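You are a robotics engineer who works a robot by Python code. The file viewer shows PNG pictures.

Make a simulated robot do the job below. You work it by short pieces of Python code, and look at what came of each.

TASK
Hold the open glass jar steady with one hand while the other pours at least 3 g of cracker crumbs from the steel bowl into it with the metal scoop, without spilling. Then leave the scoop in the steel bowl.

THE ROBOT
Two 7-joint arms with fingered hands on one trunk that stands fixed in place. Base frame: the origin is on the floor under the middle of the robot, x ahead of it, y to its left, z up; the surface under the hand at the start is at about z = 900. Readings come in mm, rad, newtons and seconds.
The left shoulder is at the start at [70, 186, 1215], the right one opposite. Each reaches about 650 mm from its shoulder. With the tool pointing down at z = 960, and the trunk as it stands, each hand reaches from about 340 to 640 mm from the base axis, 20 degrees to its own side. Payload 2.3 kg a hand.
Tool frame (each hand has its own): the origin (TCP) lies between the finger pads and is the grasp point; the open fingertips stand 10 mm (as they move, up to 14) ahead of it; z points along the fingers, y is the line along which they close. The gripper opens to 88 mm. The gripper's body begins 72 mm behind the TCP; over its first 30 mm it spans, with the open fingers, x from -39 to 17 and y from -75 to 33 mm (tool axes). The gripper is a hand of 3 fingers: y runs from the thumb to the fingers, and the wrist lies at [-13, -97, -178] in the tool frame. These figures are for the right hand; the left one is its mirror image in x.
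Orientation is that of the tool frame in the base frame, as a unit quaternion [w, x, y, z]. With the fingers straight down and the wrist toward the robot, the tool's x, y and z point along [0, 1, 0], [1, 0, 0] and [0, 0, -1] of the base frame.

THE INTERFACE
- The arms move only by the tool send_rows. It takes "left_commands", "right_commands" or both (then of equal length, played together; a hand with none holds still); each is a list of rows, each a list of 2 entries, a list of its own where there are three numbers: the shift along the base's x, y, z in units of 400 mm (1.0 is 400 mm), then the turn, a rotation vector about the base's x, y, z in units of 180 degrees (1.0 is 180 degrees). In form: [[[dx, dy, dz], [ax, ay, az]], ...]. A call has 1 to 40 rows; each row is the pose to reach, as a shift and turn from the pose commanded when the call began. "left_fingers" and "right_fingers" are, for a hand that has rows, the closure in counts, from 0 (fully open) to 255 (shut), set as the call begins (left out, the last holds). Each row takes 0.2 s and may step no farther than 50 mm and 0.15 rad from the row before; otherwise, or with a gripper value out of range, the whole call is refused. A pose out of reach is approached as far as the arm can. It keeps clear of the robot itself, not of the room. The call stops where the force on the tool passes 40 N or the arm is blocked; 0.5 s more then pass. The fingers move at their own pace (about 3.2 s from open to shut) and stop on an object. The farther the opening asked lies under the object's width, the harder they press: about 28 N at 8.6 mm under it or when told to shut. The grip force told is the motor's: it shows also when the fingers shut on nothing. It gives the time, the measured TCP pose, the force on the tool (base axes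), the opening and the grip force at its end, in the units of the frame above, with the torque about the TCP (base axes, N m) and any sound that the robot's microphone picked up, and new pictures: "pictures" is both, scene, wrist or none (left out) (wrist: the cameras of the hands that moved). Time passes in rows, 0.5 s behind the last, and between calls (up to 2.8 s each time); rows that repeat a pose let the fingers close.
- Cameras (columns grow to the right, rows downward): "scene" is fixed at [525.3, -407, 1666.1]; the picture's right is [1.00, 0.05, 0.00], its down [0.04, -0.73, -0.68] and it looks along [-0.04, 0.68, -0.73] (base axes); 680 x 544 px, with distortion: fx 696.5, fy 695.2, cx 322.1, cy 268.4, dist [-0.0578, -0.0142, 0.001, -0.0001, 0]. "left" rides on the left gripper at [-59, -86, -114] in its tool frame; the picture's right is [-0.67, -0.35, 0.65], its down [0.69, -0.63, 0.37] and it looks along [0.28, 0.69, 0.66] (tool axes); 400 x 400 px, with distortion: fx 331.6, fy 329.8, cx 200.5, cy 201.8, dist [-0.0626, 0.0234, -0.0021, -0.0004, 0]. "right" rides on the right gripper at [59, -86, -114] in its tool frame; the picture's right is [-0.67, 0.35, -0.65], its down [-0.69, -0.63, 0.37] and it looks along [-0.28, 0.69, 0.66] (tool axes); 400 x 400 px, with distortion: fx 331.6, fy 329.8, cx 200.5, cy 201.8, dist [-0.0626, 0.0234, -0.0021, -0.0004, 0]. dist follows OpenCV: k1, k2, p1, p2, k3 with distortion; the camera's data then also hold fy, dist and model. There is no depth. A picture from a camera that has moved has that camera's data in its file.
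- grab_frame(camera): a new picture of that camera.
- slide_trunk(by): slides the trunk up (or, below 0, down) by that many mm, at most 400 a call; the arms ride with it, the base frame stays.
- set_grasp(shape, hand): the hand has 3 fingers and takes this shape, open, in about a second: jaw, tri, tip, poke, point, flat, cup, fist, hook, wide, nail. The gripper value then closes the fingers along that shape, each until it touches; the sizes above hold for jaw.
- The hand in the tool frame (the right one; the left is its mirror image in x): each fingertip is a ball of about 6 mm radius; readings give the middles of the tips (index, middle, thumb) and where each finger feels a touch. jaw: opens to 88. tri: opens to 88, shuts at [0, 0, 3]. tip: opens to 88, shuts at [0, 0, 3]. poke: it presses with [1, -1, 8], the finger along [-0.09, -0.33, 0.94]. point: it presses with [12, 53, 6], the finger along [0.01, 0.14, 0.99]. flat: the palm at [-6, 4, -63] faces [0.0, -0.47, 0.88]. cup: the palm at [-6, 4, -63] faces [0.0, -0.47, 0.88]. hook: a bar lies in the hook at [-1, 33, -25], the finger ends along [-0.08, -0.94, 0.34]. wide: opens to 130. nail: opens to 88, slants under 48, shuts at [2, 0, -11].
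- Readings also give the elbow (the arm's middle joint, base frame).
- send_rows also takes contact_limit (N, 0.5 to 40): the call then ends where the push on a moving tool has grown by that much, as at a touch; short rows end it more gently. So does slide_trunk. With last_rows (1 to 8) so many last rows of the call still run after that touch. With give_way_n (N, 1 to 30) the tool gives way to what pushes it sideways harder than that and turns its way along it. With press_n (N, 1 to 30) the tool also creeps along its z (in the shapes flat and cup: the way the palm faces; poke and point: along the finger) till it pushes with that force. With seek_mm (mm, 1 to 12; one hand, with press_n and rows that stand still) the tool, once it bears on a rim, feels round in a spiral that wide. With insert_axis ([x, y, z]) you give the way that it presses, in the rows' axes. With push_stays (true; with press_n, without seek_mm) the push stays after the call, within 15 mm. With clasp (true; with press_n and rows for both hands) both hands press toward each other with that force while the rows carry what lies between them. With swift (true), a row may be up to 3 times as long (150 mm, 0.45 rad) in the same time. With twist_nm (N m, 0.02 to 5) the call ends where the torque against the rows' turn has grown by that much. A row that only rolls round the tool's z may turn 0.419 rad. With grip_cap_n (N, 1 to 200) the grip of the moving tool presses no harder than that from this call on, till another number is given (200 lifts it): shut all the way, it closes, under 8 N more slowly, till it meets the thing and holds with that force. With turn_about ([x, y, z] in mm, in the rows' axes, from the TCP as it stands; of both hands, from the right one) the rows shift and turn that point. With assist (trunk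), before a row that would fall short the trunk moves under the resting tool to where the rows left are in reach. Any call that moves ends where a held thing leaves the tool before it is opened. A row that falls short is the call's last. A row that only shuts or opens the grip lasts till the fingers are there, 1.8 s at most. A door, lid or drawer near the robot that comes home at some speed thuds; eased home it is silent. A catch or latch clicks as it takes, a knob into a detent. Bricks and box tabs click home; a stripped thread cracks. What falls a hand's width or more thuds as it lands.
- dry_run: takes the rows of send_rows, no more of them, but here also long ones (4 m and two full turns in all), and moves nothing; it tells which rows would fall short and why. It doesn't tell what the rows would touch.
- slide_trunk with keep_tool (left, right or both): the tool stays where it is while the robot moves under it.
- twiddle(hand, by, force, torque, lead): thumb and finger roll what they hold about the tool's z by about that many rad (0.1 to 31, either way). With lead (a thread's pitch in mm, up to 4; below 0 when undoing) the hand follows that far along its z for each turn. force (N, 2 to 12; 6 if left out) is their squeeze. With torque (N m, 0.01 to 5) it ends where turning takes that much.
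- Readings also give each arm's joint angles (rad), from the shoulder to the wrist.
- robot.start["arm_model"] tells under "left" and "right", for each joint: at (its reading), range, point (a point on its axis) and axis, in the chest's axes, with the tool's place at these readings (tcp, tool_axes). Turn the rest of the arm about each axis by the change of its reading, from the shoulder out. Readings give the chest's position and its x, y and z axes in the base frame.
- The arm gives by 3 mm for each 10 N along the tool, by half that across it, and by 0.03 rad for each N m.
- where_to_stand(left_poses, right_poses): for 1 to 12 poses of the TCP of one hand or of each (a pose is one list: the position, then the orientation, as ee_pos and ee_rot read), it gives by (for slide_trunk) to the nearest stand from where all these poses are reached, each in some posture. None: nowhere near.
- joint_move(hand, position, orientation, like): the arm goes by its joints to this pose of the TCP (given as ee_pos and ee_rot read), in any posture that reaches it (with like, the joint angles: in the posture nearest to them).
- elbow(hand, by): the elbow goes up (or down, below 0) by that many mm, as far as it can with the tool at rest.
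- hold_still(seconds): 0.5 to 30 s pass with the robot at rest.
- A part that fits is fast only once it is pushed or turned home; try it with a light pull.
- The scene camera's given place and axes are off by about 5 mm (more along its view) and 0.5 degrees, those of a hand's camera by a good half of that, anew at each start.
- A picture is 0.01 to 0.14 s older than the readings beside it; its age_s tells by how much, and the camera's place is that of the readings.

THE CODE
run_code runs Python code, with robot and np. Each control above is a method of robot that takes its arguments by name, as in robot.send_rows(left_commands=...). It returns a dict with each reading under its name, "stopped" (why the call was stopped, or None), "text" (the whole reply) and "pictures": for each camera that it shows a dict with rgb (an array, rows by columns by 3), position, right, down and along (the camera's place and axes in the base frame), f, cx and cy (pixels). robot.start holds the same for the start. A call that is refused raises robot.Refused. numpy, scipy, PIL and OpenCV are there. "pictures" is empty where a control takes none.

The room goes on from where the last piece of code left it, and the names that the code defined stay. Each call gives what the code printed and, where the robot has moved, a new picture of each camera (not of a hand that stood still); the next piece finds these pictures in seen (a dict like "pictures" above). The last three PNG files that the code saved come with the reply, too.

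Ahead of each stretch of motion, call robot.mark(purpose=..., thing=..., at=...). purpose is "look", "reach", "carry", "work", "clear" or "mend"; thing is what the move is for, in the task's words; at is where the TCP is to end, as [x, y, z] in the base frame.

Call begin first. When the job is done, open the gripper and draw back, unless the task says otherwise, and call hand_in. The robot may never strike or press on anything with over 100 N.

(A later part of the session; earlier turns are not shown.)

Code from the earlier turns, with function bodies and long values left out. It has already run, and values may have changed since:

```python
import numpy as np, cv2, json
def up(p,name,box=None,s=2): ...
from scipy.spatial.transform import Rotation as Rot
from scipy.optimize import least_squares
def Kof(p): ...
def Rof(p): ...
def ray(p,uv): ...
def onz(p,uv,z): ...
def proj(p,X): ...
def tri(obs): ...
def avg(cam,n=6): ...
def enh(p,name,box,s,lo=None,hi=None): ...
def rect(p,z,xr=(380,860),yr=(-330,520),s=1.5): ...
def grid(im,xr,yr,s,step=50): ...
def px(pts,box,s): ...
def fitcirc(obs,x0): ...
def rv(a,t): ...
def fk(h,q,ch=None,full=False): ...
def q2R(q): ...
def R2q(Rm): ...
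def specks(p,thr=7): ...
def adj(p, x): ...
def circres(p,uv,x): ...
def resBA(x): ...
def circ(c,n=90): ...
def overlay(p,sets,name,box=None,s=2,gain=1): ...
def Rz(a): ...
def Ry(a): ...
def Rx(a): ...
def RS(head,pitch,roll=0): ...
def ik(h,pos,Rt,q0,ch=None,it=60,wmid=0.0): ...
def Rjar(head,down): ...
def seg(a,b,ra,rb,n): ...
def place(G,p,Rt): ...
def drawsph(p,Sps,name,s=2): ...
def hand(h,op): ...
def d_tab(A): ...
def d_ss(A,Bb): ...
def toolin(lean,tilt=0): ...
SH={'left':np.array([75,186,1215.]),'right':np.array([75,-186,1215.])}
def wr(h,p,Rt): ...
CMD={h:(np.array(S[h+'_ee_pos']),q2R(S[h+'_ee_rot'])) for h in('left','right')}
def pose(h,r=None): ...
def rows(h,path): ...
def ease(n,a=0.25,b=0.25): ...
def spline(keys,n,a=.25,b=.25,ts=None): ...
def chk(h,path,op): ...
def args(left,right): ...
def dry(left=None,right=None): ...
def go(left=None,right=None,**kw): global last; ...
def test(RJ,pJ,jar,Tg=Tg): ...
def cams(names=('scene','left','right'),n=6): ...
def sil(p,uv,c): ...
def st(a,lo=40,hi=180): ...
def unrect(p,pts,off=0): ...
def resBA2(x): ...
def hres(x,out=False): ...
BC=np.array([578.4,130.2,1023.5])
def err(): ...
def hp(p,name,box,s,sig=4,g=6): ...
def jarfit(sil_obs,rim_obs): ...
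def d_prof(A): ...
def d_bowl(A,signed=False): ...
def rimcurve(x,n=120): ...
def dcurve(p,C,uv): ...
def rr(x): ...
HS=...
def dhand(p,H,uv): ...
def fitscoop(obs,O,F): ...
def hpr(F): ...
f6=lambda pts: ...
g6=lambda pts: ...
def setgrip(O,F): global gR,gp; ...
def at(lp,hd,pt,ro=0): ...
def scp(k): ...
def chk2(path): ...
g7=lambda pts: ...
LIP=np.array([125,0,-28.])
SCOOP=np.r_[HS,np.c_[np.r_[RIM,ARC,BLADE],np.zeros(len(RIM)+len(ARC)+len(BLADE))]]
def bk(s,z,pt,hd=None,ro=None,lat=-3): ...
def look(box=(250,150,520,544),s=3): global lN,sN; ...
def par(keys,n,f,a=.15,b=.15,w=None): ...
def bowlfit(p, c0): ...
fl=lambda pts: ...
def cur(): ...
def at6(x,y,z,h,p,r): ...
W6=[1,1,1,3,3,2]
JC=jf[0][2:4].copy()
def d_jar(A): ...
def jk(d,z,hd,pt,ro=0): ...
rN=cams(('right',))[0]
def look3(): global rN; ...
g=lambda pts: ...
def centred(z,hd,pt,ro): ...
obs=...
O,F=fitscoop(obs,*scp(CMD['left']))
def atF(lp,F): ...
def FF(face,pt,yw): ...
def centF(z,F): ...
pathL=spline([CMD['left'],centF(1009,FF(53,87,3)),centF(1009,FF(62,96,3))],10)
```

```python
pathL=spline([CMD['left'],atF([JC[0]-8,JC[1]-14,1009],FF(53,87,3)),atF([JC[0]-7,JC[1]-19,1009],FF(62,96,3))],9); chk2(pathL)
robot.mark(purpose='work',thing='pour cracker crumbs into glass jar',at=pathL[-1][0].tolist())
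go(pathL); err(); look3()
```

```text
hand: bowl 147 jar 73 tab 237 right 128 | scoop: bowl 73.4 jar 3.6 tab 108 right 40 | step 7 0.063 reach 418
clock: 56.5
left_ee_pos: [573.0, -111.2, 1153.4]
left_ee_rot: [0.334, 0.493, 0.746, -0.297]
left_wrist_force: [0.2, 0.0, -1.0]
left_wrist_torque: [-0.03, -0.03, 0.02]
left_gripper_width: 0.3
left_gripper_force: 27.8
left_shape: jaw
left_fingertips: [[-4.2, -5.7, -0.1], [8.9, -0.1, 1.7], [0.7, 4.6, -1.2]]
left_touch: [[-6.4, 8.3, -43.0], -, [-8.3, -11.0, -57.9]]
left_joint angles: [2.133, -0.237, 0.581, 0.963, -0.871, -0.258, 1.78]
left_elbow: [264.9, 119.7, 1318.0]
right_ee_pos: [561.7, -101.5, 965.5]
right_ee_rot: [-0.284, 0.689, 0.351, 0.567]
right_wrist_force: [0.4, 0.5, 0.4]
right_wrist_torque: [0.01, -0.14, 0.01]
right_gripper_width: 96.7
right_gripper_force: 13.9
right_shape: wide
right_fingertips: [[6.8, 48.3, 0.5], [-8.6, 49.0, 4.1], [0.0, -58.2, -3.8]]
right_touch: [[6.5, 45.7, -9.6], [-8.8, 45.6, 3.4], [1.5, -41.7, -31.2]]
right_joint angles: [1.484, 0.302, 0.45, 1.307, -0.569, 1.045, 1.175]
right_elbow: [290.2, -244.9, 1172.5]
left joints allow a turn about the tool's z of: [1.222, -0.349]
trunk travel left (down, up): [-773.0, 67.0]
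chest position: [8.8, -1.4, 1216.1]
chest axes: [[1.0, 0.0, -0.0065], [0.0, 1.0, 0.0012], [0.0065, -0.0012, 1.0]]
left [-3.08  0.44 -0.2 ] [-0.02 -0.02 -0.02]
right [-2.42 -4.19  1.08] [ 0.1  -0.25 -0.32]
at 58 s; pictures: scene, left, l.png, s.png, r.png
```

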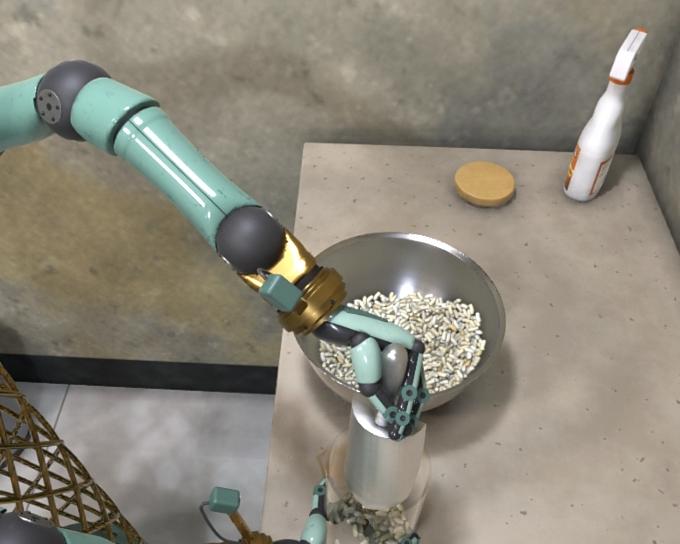

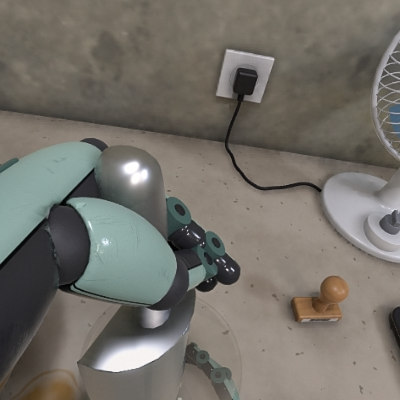

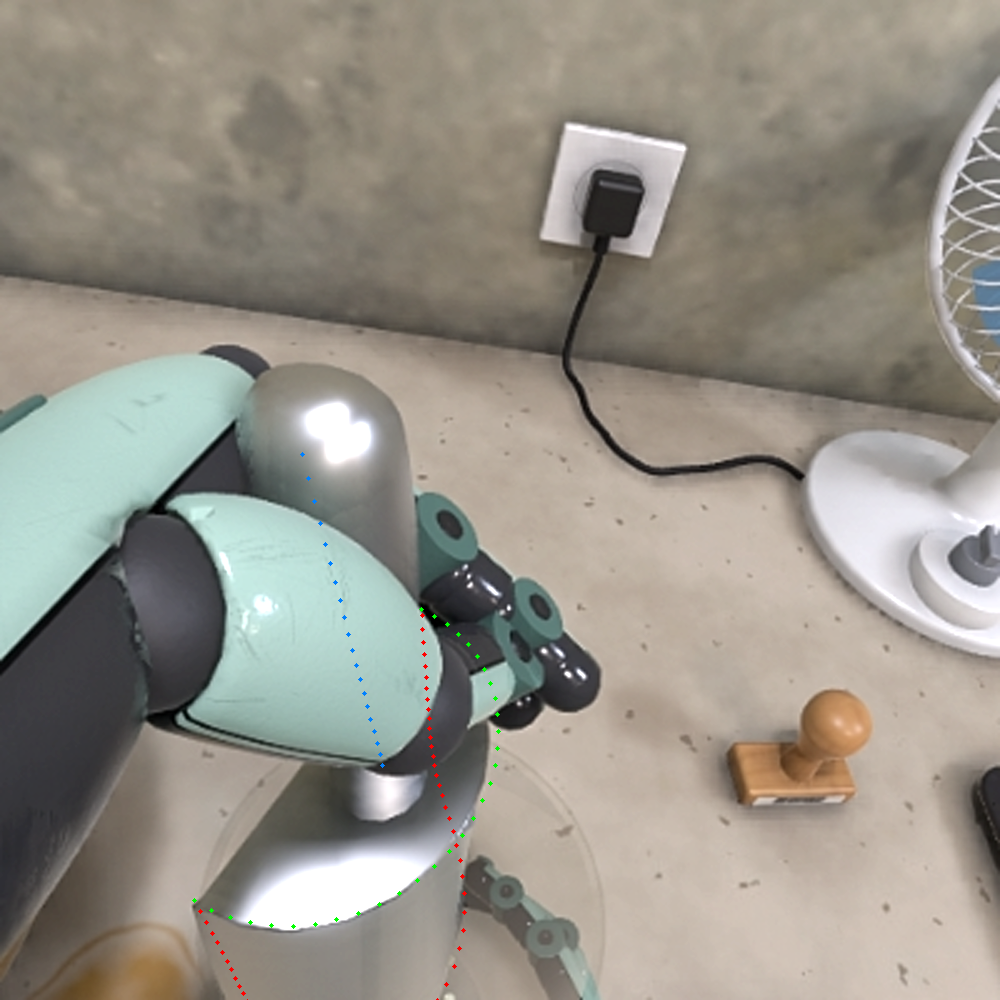

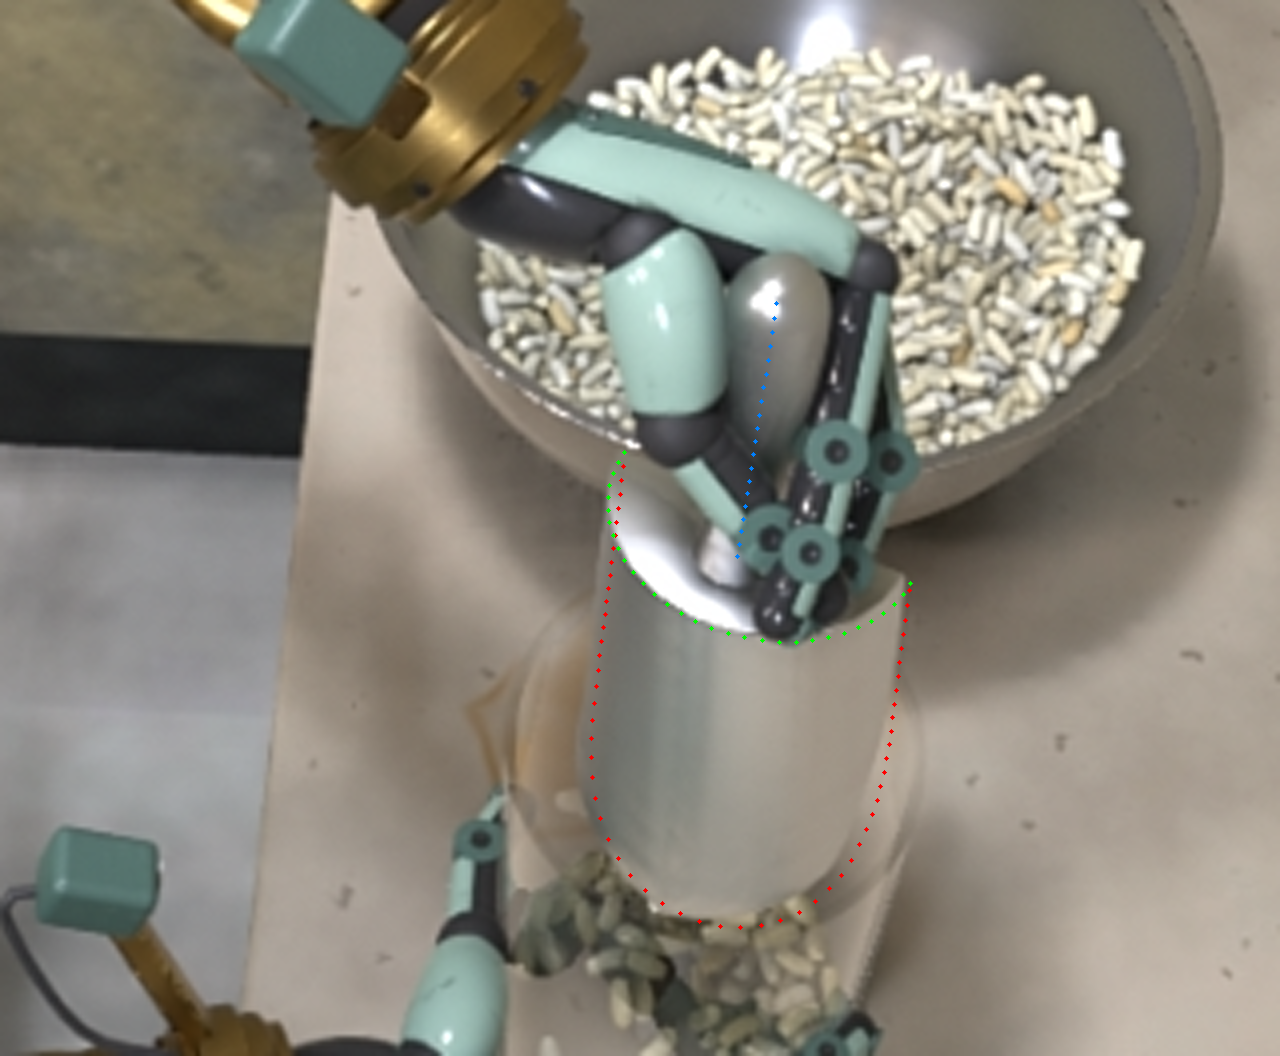

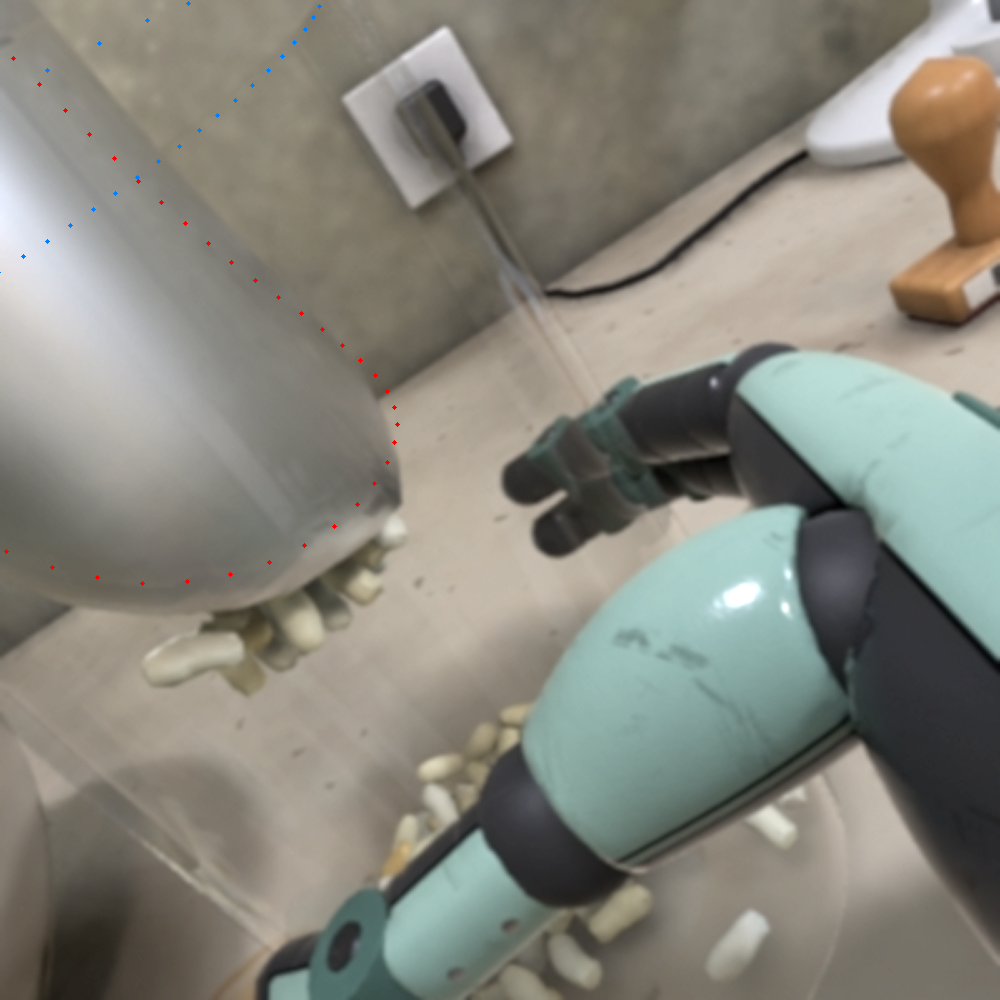

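```python
def atZ(x,y,z,fc,pt,yw): return atF([x,y,z],FF(fc,pt,yw))
pathL=par([(JC[0]-7,JC[1]-19,1009,62,96,3),(JC[0]-6,JC[1]-13,1020,44,79,3),(JC[0]-1,JC[1]-4,1042,24,61,2),(JC[0]+2,JC[1],1072,12,48,0),(JC[0]+3,JC[1]+25,1093,9,45,-1),(570,10,1095,9,45,-2),(575,90,1065,10,46,-3),(575,120,1020,10,48,-4)],26,atZ,.2,.2,[1,1,1,2,3,2])
chk2(pathL); dry(pathL)
print([round(d_jar(place(SCOOP,*scp(k)))) for k in pathL])
```

```text
hand: bowl 89 jar 76 tab 213 right 104 | scoop: bowl 70.7 jar 6.6 tab 109 right 40 | step 22 0.144 reach 421
every row is in reach
left fingertips at the last pose, as now bent (base frame): [[478.0, 67.0, 1123.0], [491.0, 72.0, 1121.0], [489.0, 65.0, 1128.0]]
[7, 7, 7, 7, 7, 7, 7, 9, 11, 16, 23, 31, 32, 29, 31, 40, 53, 67, 82, 95, 106, 114, 118, 121, 122, 123]
at 58 s; pictures: scene
```

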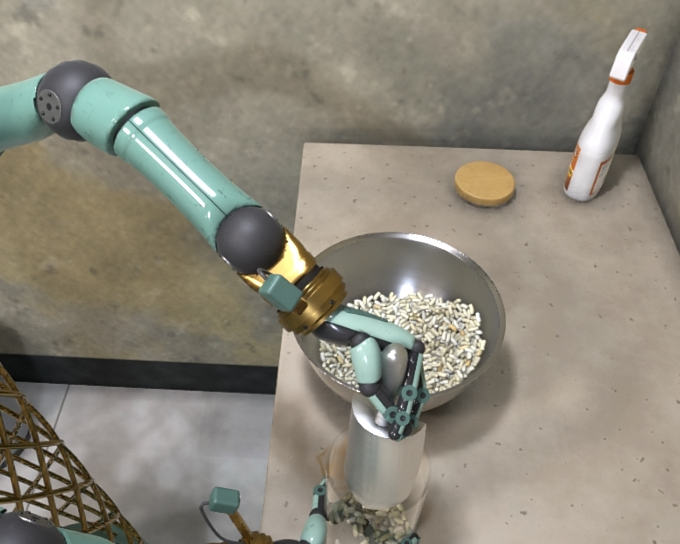

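```python
pathL=par([(JC[0]-7,JC[1]-19,1009,62,96,3),(JC[0]-6,JC[1]-13,1022,44,79,3),(JC[0]-1,JC[1]-4,1044,24,61,2),(JC[0]+2,JC[1],1072,12,48,0),(JC[0]+3,JC[1]+25,1093,9,45,-1),(570,10,1095,9,45,-2),(575,90,1065,10,46,-3),(575,120,1020,10,48,-4)],34,atZ,.15,.15,[1,1,1,4,5,2])
chk2(pathL)
robot.mark(purpose='carry',thing='metal scoop',at=pathL[-1][0].tolist())
go(pathL); err()
look((230,150,520,544),3); rN=cams(('right',))[0]
enh(sN,'a.png',(310,464,440,544),10,40,240)
```

```text
hand: bowl 89 jar 76 tab 213 right 105 | scoop: bowl 70.5 jar 6.6 tab 109 right 40 | step 21 0.077 reach 421
clock: 65.4
left_ee_pos: [485.3, 65.6, 1122.6]
left_ee_rot: [0.241, 0.877, 0.417, -0.015]
left_wrist_force: [-0.2, 0.0, -1.3]
left_wrist_torque: [-0.07, 0.0, 0.0]
left_gripper_width: 0.3
left_gripper_force: 28.6
left_shape: jaw
left_fingertips: [[-4.2, -5.7, -0.1], [8.9, -0.1, 1.7], [1.3, 4.8, -2.3]]
left_touch: [[-6.0, 9.2, -43.7], -, [-5.3, -11.1, -55.1]]
left_joint angles: [2.447, 0.391, 0.284, 1.766, -1.71, 0.41, 1.077]
left_elbow: [226.6, 267.4, 1365.5]
right_ee_pos: [561.8, -101.1, 965.7]
right_ee_rot: [-0.284, 0.689, 0.351, 0.567]
right_wrist_force: [-0.7, -0.2, -0.7]
right_wrist_torque: [-0.06, -0.17, -0.02]
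right_gripper_width: 96.4
right_gripper_force: 14.2
right_shape: wide
right_fingertips: [[4.8, 50.2, 0.7], [-8.6, 49.0, 4.1], [-0.5, -57.2, -2.4]]
right_touch: [[5.7, 45.3, -8.9], [-8.9, 44.9, 3.8], [1.8, -41.8, -31.0]]
right_joint angles: [1.48, 0.302, 0.45, 1.3, -0.569, 1.044, 1.178]
right_elbow: [289.2, -244.9, 1174.9]
left joints allow a turn about the tool's z of: [1.222, -0.175]
trunk travel left (down, up): [-773.0, 67.0]
chest position: [7.8, -0.3, 1216.9]
chest axes: [[1.0, 0.0, -0.006], [0.0, 1.0, 0.0001], [0.006, -0.0001, 1.0]]
left [-1.86 -1.48 -2.12] [0.09 0.03 0.12]
right [-2.32 -3.79  1.28] [ 0.1  -0.25 -0.32]
at 65 s; pictures: scene, left, l.png, s.png, a.png
```

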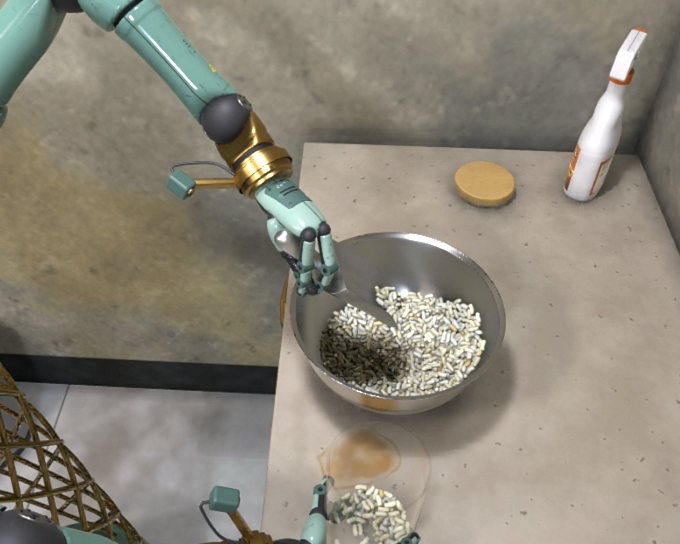

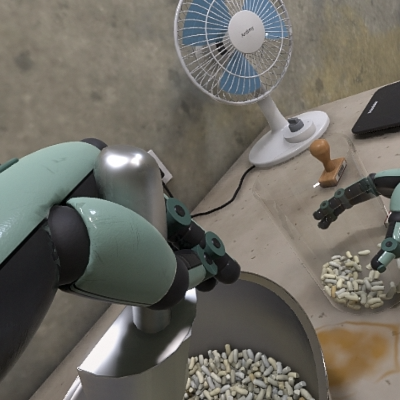

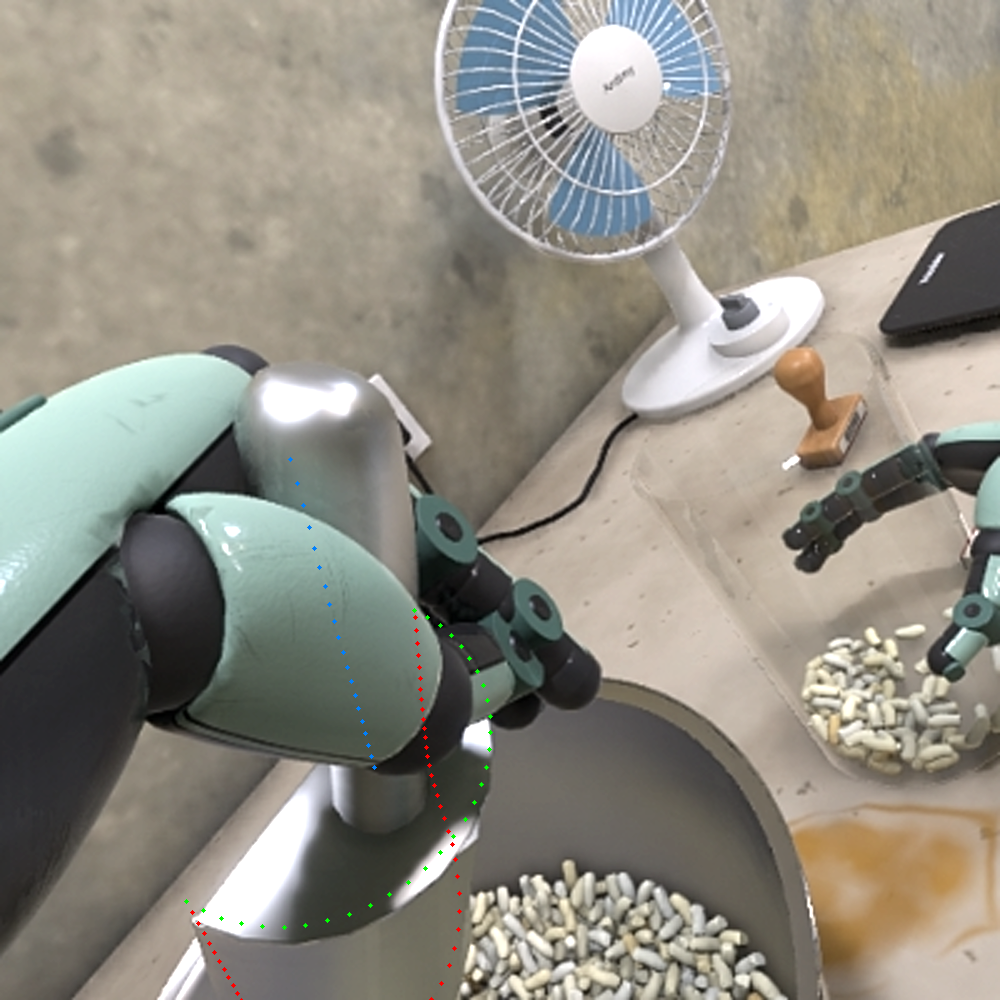

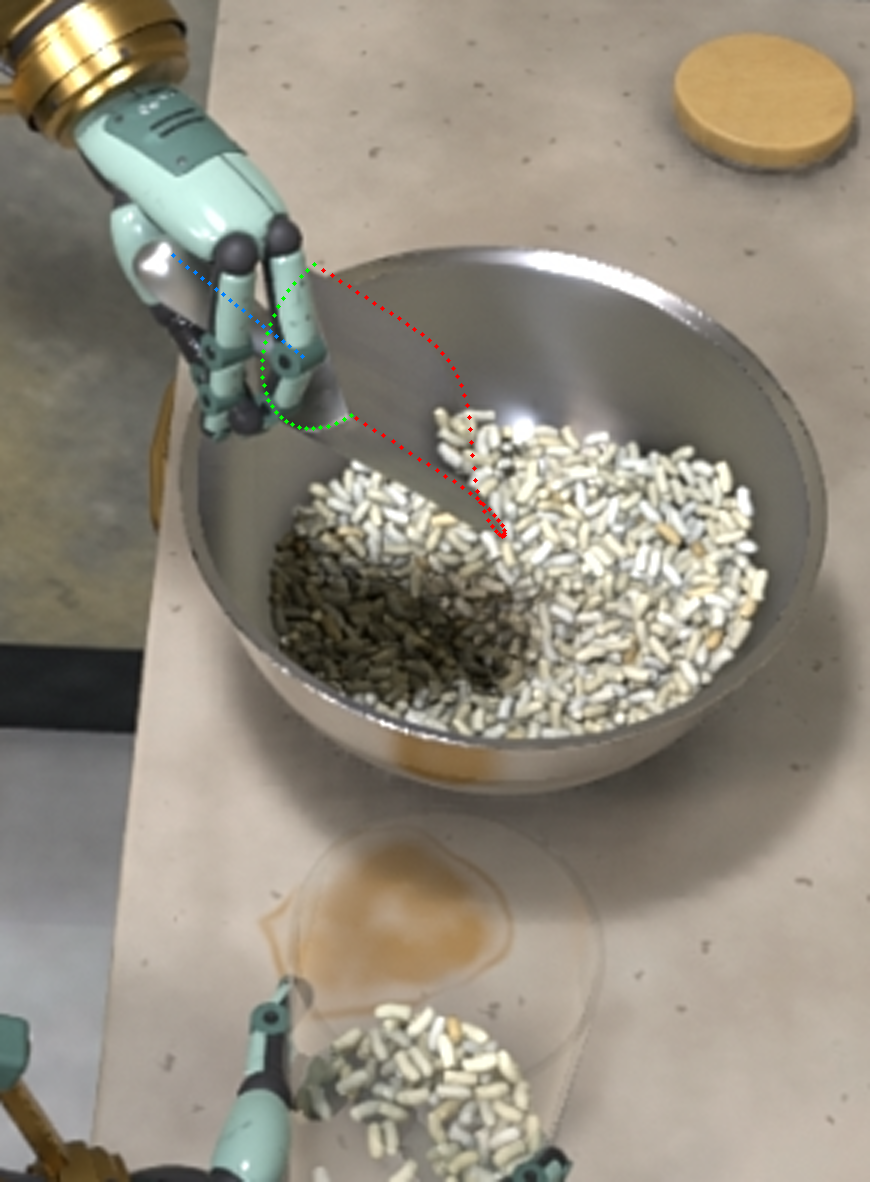

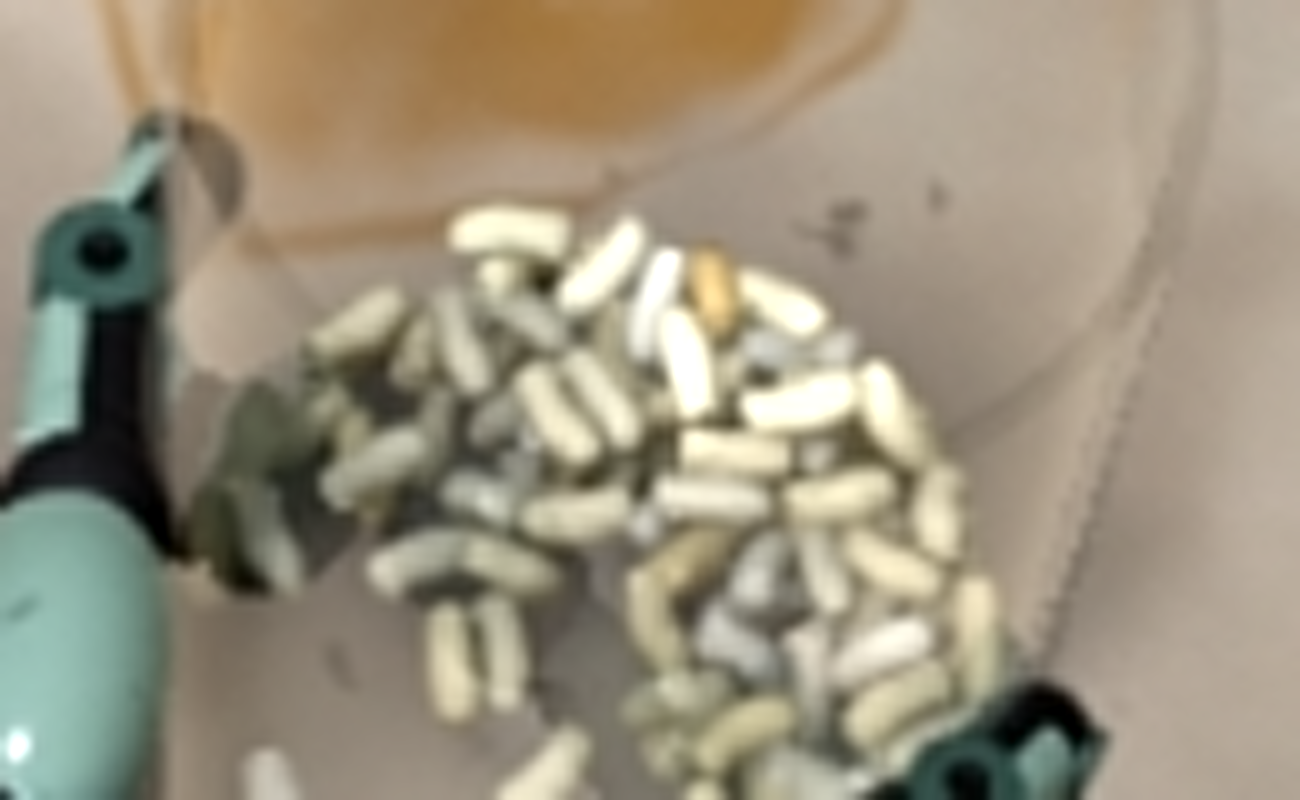

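```python
# heading, pitch, roll, share of load, load's place along blade, Fz, torque xy
dat=[(23,16.4,4,0,0,-.9,(-.02,.02)),(10,56,8,0,0,-.7,(-.03,.01)),(12.5,-.7,12.7,1,108,-1.5,(-.01,.06)),(5.4,-28.5,1,1,85,-2.0,(-.02,.02)),(-17.4,0,0,1,85,-.6,(-.02,.07)),(-12.5,22,0,1,85,-1.5,(-.01,.07)),(4.3,54,3,.92,95,-1.0,(-.02,.06)),
 (29,79,-15,.4,115,-.8,(-.07,-.01)),(*hpr(FF(62,96,3)),.22,120,-1.0,(-.03,-.03)),(*hpr(FF(10,48,-4)),.22,120,-1.3,(-.07,0))]
def rs(x):
    r=[]
    for h_,p_,r_,sh,xl,fz,tq in dat:
        F=RS(h_,p_,r_); a=F@(np.array([x[1],0,-18])-gp)/1000; b=F@(np.array([xl,0,-22])-gp)/1000
        t=np.cross(a,[0,0,-x[0]])+np.cross(b,[0,0,-x[2]*sh])
        r+=[(fz+x[0]+x[2]*sh)/.4,(tq[0]-t[0])/.02,(tq[1]-t[1])/.02]
    return r+[(x[1]-15)/20]
r=least_squares(rs,[.9,20,.2]); print('scoop N, com, load N',r.x,np.sqrt(np.diag(np.linalg.inv(r.jac.T@r.jac))))
enh(lN,'l.png',(290,220,400,330),9,30,240)
enh(sN,'s.png',(260,210,420,350),8,40,200)
```

```text
scoop N, com, load N [0.97 6.06 0.3 ] [ 0.13 11.01  0.13]
at 65 s; pictures: l.png, s.png
```

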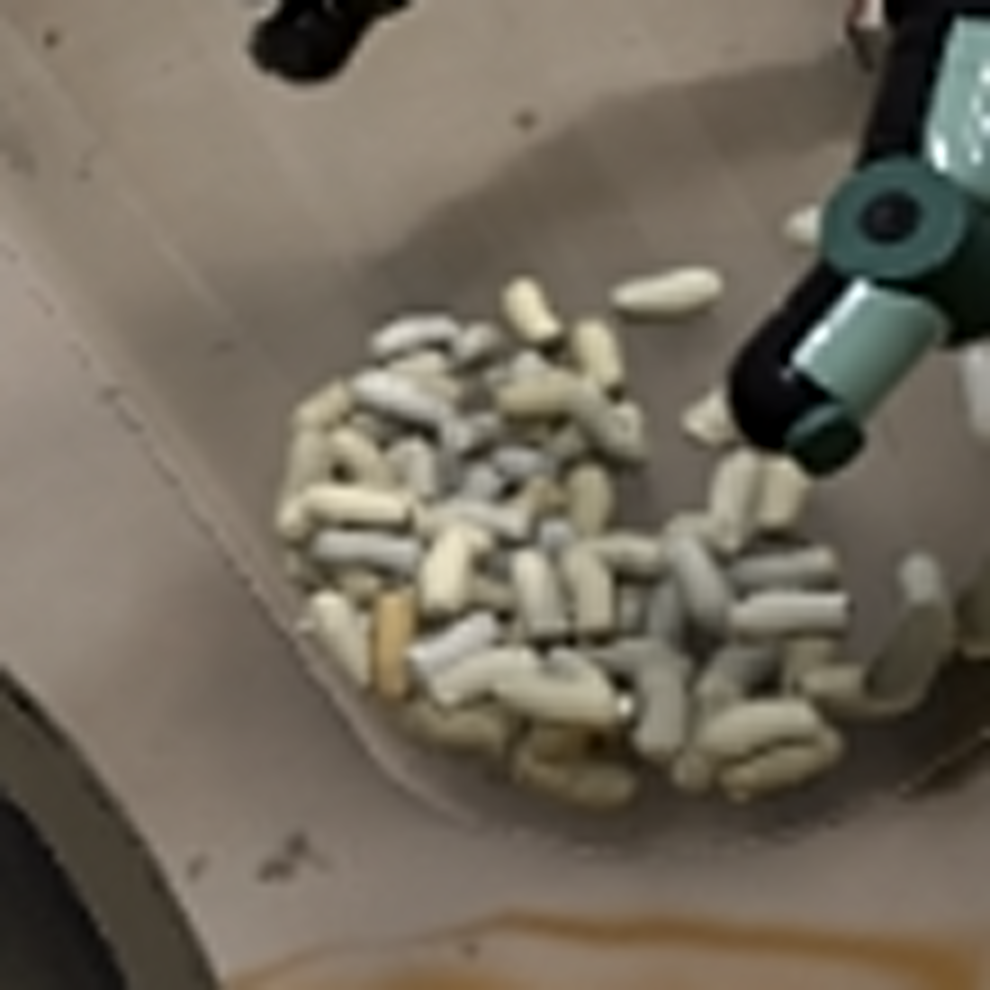

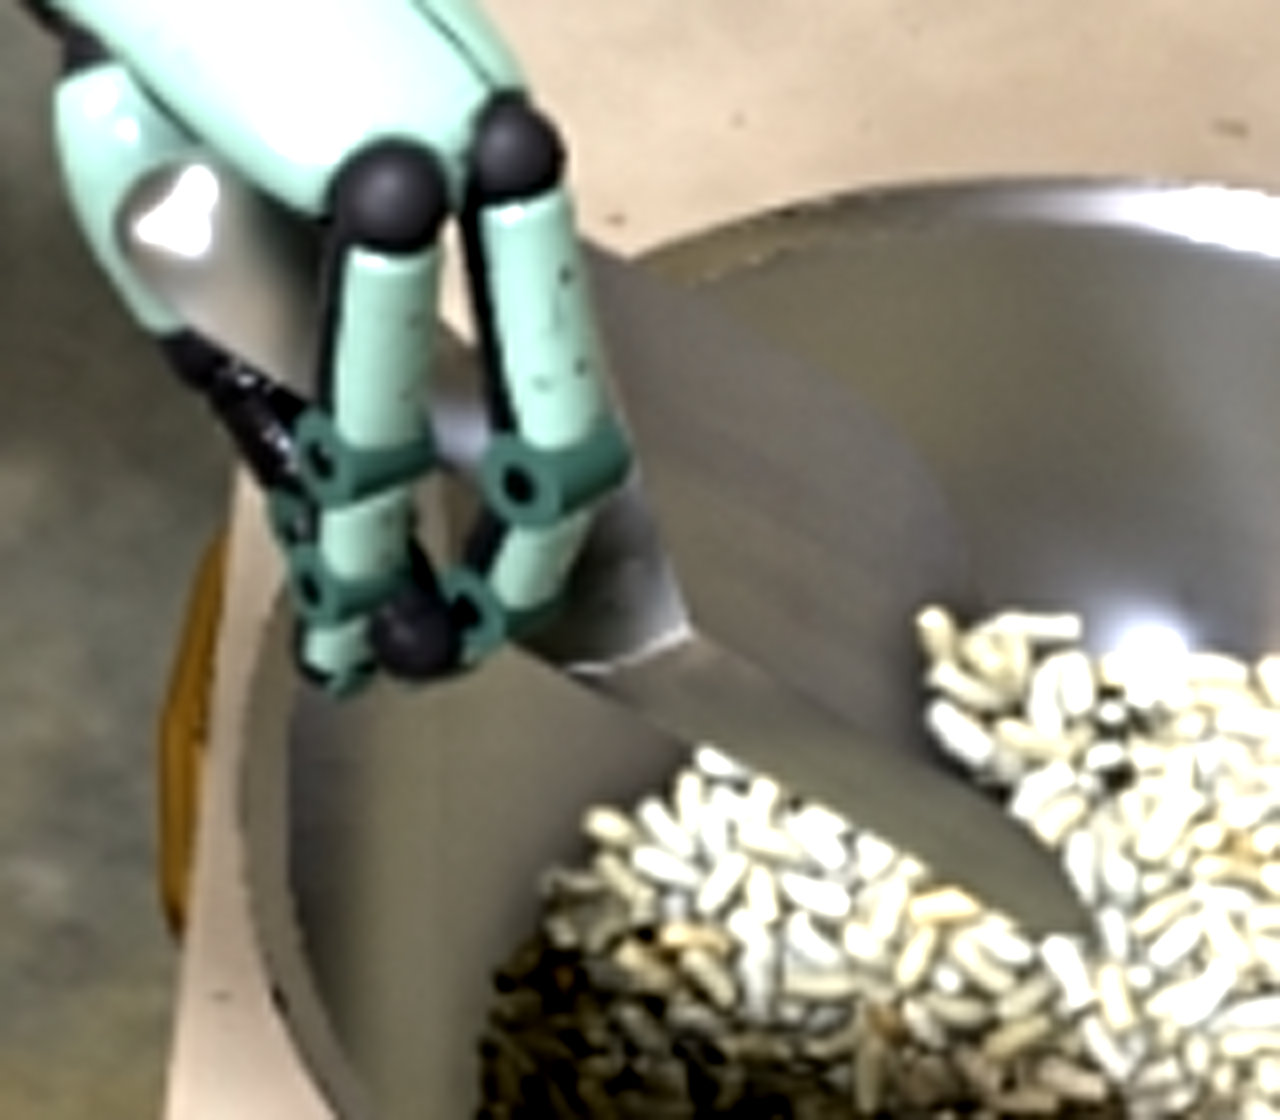

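```python
g=lambda pts:px(pts,(260,210),8)
obs=[('h',lN,fl([(236,420),(257,376),(310,361),(360,373),(397,415),(412,505),(416,590),(247,485)]),.6),('c2',lN,fl([(190,920)]),.8),('top',lN,fl([(303,767)]),.8),('rim',lN,fl([(217,998)]),.6),('arc',lN,fl([(310,941),(410,903),(478,838)]),.3),
('c1',sN,g([(692,630)]),1),('h',sN,g([(117,225),(160,305),(280,385)]),.5),('rim',sN,g([(620,258),(750,340),(870,420),(945,520)]),.6)]
O,F=fitscoop(obs,*scp(CMD['left'])); print(O,hpr(F),O+F@LIP,'was',scp(CMD['left'])[0],hpr(scp(CMD['left'])[1]))
setgrip(O,F); print(bowlfit(sN,BC-[4,1,0]),gp,gR)
HO=hand('left',34)
HD=12
for ro in (5,15,25):
  for lat in (-10,0,10):
   for s,z in ((86,947),(92,955)):
    for pt in range(0,40):
        k=bk(s,z,pt,ro=ro,lat=lat); dd={n:d_bowl(place(g_,*k)) for n,g_ in HO.items()}
        if min(dd.values())>5 and d_bowl(place(HS,*scp(k)),True)>2: break
    print(ro,lat,s,z,pt,min(dd,key=dd.get),round(d_bowl(place(HS,*scp(k)),True)),round(d_bowl(place(SCOOP[40:],*scp(k)),True)),place(HS,*scp(k))[-1].round())
```

```text
res [ 0.1  0.3 -0.4 -0.4 -0.  -0.2 -0.3 -0.4 -0.1  0.1 -0.1  0.8  0.7  0.1
  0.   0.3  0.4  0.1  0.1  0.3  0.5  0.3  0.2  0.7  0.6  0.2]
[ 511.76  102.32 1129.78] [22.03 47.87  7.45] [ 569.04  129.41 1018.45] was [ 514.84  100.54 1131.4 ] [15.97 47.85  4.43]
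(np.float64(9.52293215840439), np.float64(584.4), np.float64(131.2)) [-20.41 -27.14 -26.81] [[ 0.76  0.02  0.65]
 [ 0.48 -0.69 -0.54]
 [ 0.44  0.73 -0.53]]
5 -10 86 947 22 flange 24 9 [ 495.  101. 1043.   10.]
5 -10 92 955 20 flange 27 9 [ 498.  101. 1045.   10.]
5 0 86 947 22 flange 25 10 [ 493.  110. 1043.   10.]
5 0 92 955 20 flange 28 10 [ 496.  111. 1045.   10.]
5 10 86 947 21 flange 21 10 [ 490.  120. 1040.   10.]
5 10 92 955 19 flange 25 9 [ 492.  120. 1042.   10.]
15 -10 86 947 18 flange 12 8 [ 490.   95. 1030.   10.]
15 -10 92 955 16 flange 15 8 [ 493.   96. 1031.   10.]
15 0 86 947 18 flange 13 10 [ 488.  105. 1030.   10.]
15 0 92 955 16 flange 16 10 [ 491.  106. 1031.   10.]
15 10 86 947 18 thumb 13 10 [ 486.  115. 1030.   10.]
15 10 92 955 15 flange 14 9 [ 488.  115. 1028.   10.]
25 -10 86 947 15 flange 6 8 [ 486.   91. 1019.   10.]
25 -10 92 955 12 flange 8 7 [ 489.   92. 1017.   10.]
25 0 86 947 15 thumb 7 9 [ 484.  101. 1019.   10.]
25 0 92 955 12 flange 9 9 [ 487.  101. 1017.   10.]
25 10 86 947 16 thumb 9 10 [ 483.  111. 1022.   10.]
25 10 92 955 12 thumb 10 9 [ 485.  111. 1017.   10.]
at 65 s; pictures: none, as the robot has not moved
```

```python
def b6(s,z,pt,ro,lat=0): return (*(np.r_[BC[:2],z]+s*Rz(HD)[:,0]+lat*Rz(HD)[:,1]),HD,pt,ro)
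pathL=par([cur(),b6(45,992,31,12),b6(84,972,18,17),b6(92,953,15.5,18)],16,at6,.2,.4,W6); chk2(pathL); dry(pathL)
print({op:{n:round(d_bowl(place(g_,*pathL[-1]))) for n,g_ in hand('left',op).items()} for op in (0,55)})
robot.mark(purpose='carry',thing='metal scoop into steel bowl',at=pathL[-1][0].tolist())
go(pathL[:11]); go(pathL[11:],contact_limit=4); err(); look((220,190,520,430),4)
```

```text
hand: bowl 7 jar 123 tab 73 right 141 | scoop: bowl 8.4 jar 127.4 tab 50 right 157 | step 15 0.069 reach 377
every row is in reach
left fingertips at the last pose, as now bent (base frame): [[534.0, 98.0, 981.0], [547.0, 99.0, 987.0], [540.0, 91.0, 989.0]]
{0: {'wrist': 31, 'flange': 7, 'palm': 13, 'fing': 30, 'thumb': 12, 'cam': 24}, 55: {'wrist': 31, 'flange': 7, 'palm': 13, 'fing': 29, 'thumb': 12, 'cam': 24}}
clock: 68.2
left_ee_pos: [530.8, 94.4, 1016.7]
left_ee_rot: [0.201, 0.93, 0.236, 0.198]
left_wrist_force: [-0.6, -0.2, -1.8]
left_wrist_torque: [-0.04, 0.08, -0.04]
left_gripper_width: 0.3
left_gripper_force: 28.1
left_shape: jaw
left_fingertips: [[-4.2, -5.7, -0.1], [8.9, -0.1, 1.7], [1.5, 5.2, -0.9]]
left_touch: [[-6.0, 9.1, -43.0], -, [0.8, -7.2, -29.6]]
left_joint angles: [1.937, 0.492, 0.454, 1.443, -1.742, 0.515, 0.264]
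left_elbow: [270.1, 285.2, 1270.9]
right_ee_pos: [561.8, -101.0, 965.8]
right_ee_rot: [-0.284, 0.689, 0.351, 0.567]
right_wrist_force: [0.0, 0.1, -0.1]
right_wrist_torque: [-0.03, -0.12, 0.0]
right_gripper_width: 96.4
right_gripper_force: 14.4
right_shape: wide
right_fingertips: [[5.6, 50.0, 0.7], [-8.6, 49.0, 4.1], [-0.5, -57.2, -2.4]]
right_touch: [[6.2, 45.3, -9.0], [-8.4, 44.8, 4.2], [2.5, -42.0, -31.1]]
right_joint angles: [1.485, 0.304, 0.45, 1.309, -0.567, 1.045, 1.175]
right_elbow: [286.6, -244.1, 1177.4]
left joints allow a turn about the tool's z of: [1.047, -0.175]
trunk travel left (down, up): [-773.0, 67.0]
chest position: [8.0, -0.4, 1214.3]
chest axes: [[1.0, 0.0, -0.0063], [0.0, 1.0, -0.0001], [0.0063, 0.0001, 1.0]]
clock: 70.2
left_ee_pos: [539.0, 94.5, 984.9]
left_ee_rot: [0.192, 0.928, 0.224, 0.228]
left_wrist_force: [0.1, -0.5, -0.5]
left_wrist_torque: [-0.03, 0.01, 0.0]
left_gripper_width: 0.3
left_gripper_force: 27.7
left_shape: jaw
left_fingertips: [[-4.2, -6.9, 0.0], [8.9, -0.1, 1.7], [1.5, 5.2, -0.9]]
left_touch: [[-6.0, 9.3, -42.9], -, [-5.4, -10.8, -55.4]]
left_joint angles: [1.794, 0.476, 0.499, 1.347, -1.686, 0.539, 0.105]
left_elbow: [279.8, 280.4, 1241.4]
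right_ee_pos: [561.8, -100.9, 965.8]
right_ee_rot: [-0.284, 0.689, 0.351, 0.567]
right_wrist_force: [0.2, -0.3, -0.4]
right_wrist_torque: [0.0, -0.17, -0.04]
right_gripper_width: 96.4
right_gripper_force: 13.6
right_shape: wide
right_fingertips: [[5.6, 50.0, 0.7], [-8.6, 49.0, 4.1], [-0.5, -57.2, -2.4]]
right_touch: [[6.8, 45.1, -8.6], [-8.8, 44.5, 3.6], [1.9, -41.1, -30.5]]
right_joint angles: [1.484, 0.304, 0.45, 1.307, -0.569, 1.044, 1.176]
right_elbow: [286.6, -244.1, 1177.4]
left joints allow a turn about the tool's z of: [1.047, -3.491]
trunk travel left (down, up): [-773.0, 67.0]
chest position: [7.7, -0.5, 1214.3]
chest axes: [[1.0, 0.0, -0.0061], [0.0, 1.0, 0.0], [0.0061, 0.0, 1.0]]
left [-1.87 -0.69  0.03] [-0.2   0.34  0.05]
right [-2.32 -3.59  1.38] [ 0.1  -0.25 -0.32]
at 72 s; pictures: scene, left, l.png, s.png
```

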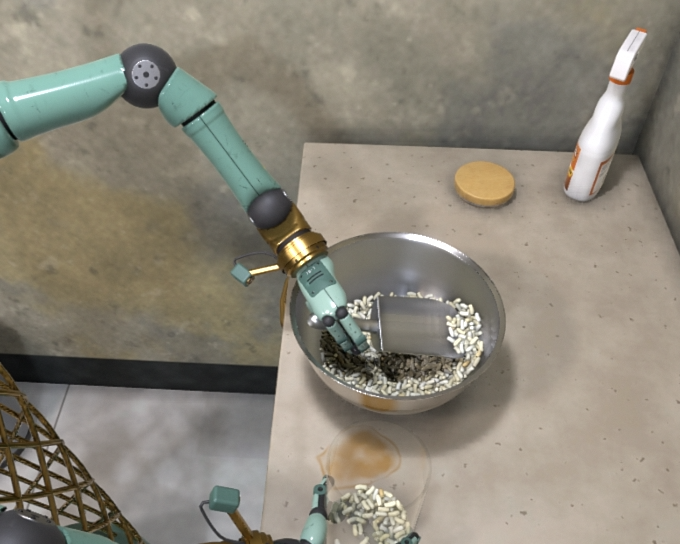

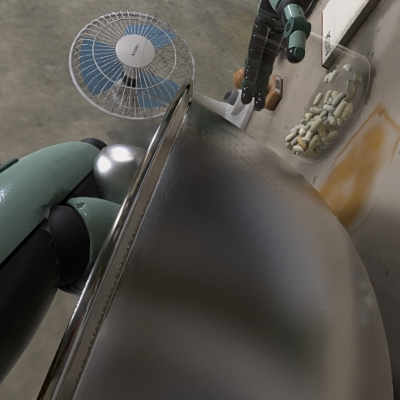

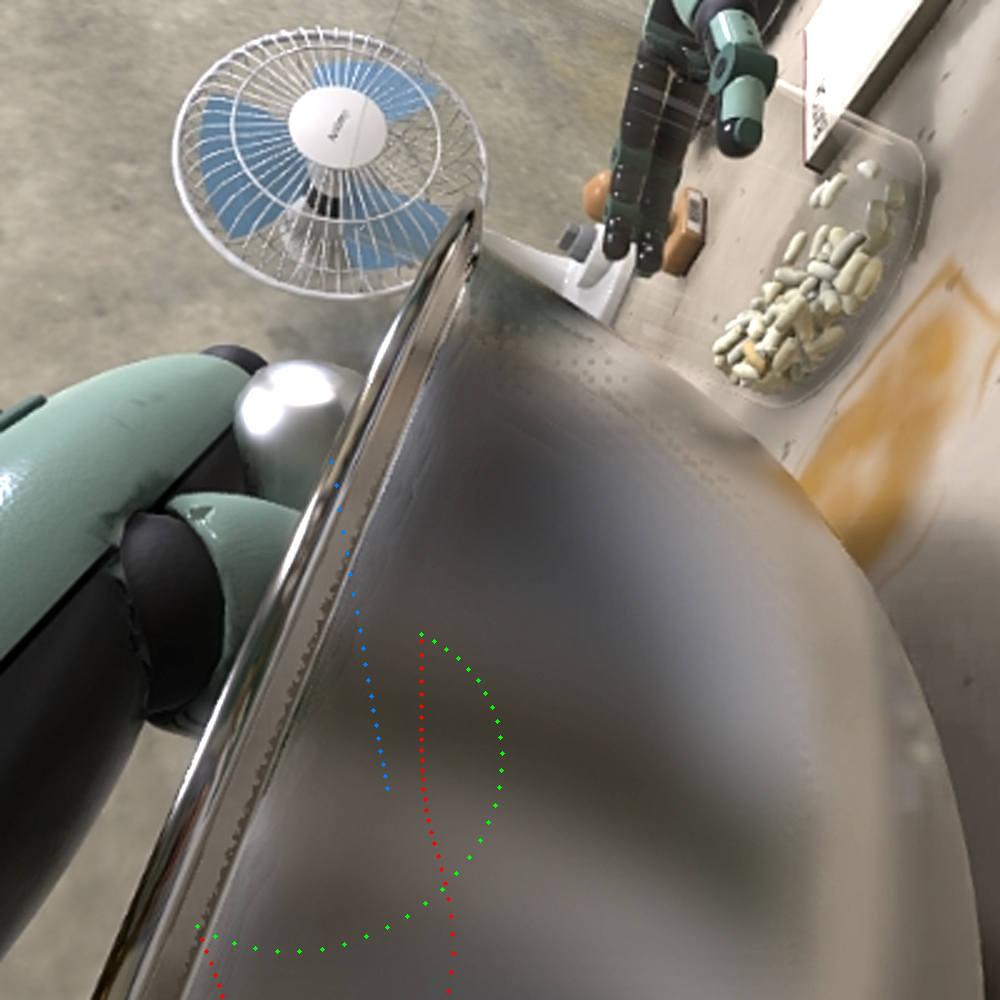

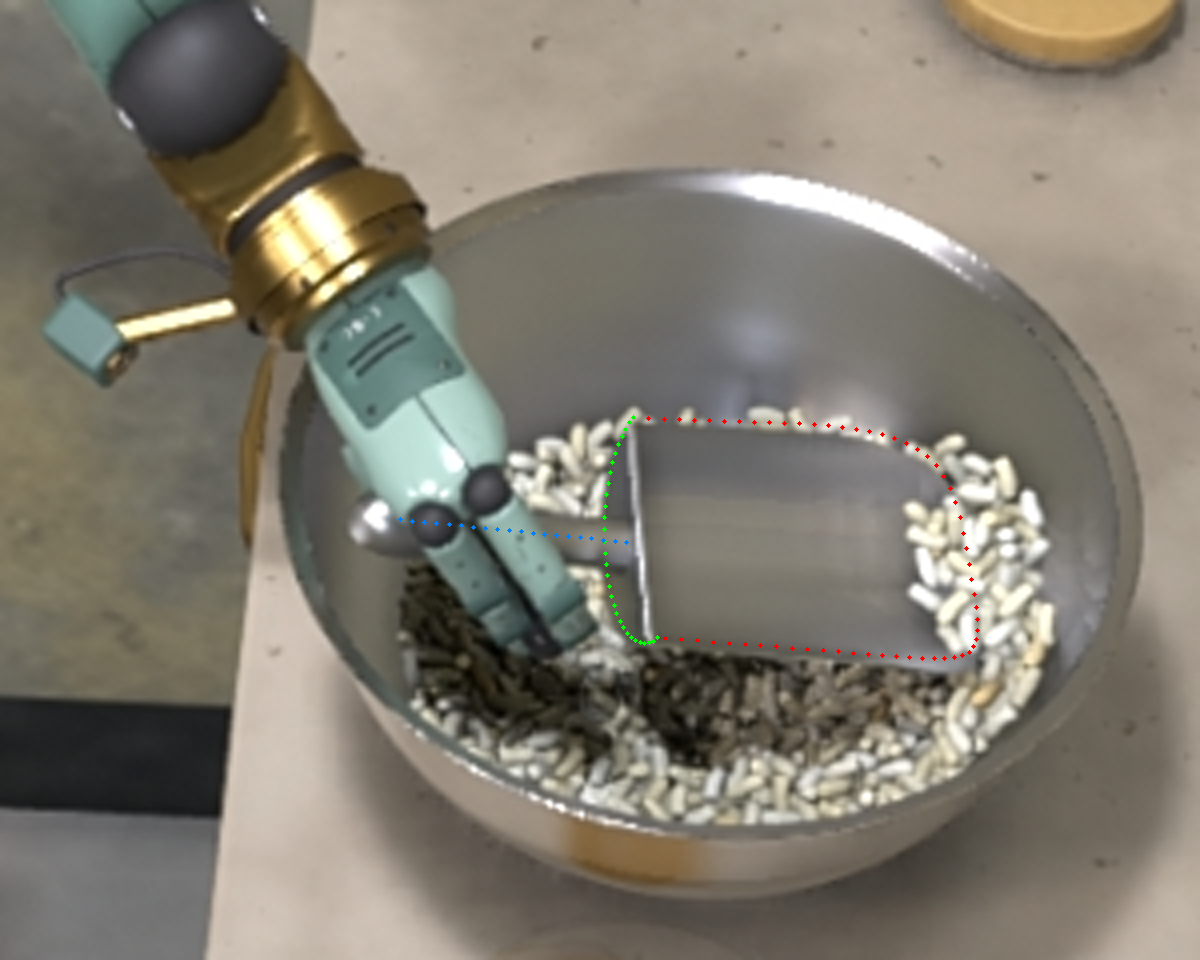

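```python
robot.mark(purpose='clear',thing='metal scoop and glass jar',at=CMD['left'][0].tolist())
go([CMD['left']]*5,[CMD['right']]*5,left_fingers=105,right_fingers=0); err()
sN,lN,rN=cams(); enh(sN,'s.png',(220,190,520,544),4,0,255)
```

```text
clock: 75.4
left_ee_pos: [539.3, 94.2, 984.6]
left_ee_rot: [0.191, 0.928, 0.223, 0.229]
left_wrist_force: [0.6, -0.2, 0.2]
left_mean force: [-0.09, -0.13, -0.18]
left_wrist_torque: [0.01, 0.01, -0.03]
left_gripper_width: 51.0
left_gripper_force: 0.1
left_shape: jaw
left_fingertips: [[-6.6, 30.9, 3.7], [9.4, 31.9, 2.5], [-0.7, -33.3, 1.8]]
left_joint angles: [1.792, 0.473, 0.497, 1.344, -1.688, 0.539, 0.108]
left_elbow: [279.9, 279.1, 1243.0]
right_ee_pos: [560.9, -98.6, 965.0]
right_ee_rot: [-0.286, 0.689, 0.351, 0.566]
right_wrist_force: [-1.3, -0.9, -0.2]
right_mean force: [-0.77, 0.11, -0.15]
right_wrist_torque: [-0.01, -0.04, 0.02]
right_gripper_width: 130.0
right_gripper_force: 0.0
right_shape: wide
right_fingertips: [[6.6, 70.1, -12.5], [-8.9, 70.8, -10.5], [1.8, -70.4, -13.7]]
right_touch: [-, -, [-1.1, -39.8, -30.5]]
right_joint angles: [1.485, 0.302, 0.452, 1.306, -0.565, 1.037, 1.176]
right_elbow: [290.5, -244.2, 1176.6]
left joints allow a turn about the tool's z of: [1.047, -3.491]
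right joints allow a turn about the tool's z of: [1.92, -0.698]
trunk travel left (down, up): [-773.0, 67.0]
chest position: [7.5, -0.3, 1214.3]
chest axes: [[1.0, 0.0, -0.0059], [0.0, 1.0, -0.0001], [0.0059, 0.0001, 1.0]]
left [-1.57 -0.99 -0.27] [-0.04  0.24 -0.01]
right [-3.22 -1.29  0.58] [ 0.21 -0.09 -0.16]
at 76 s; pictures: scene, right, left, s.png
```

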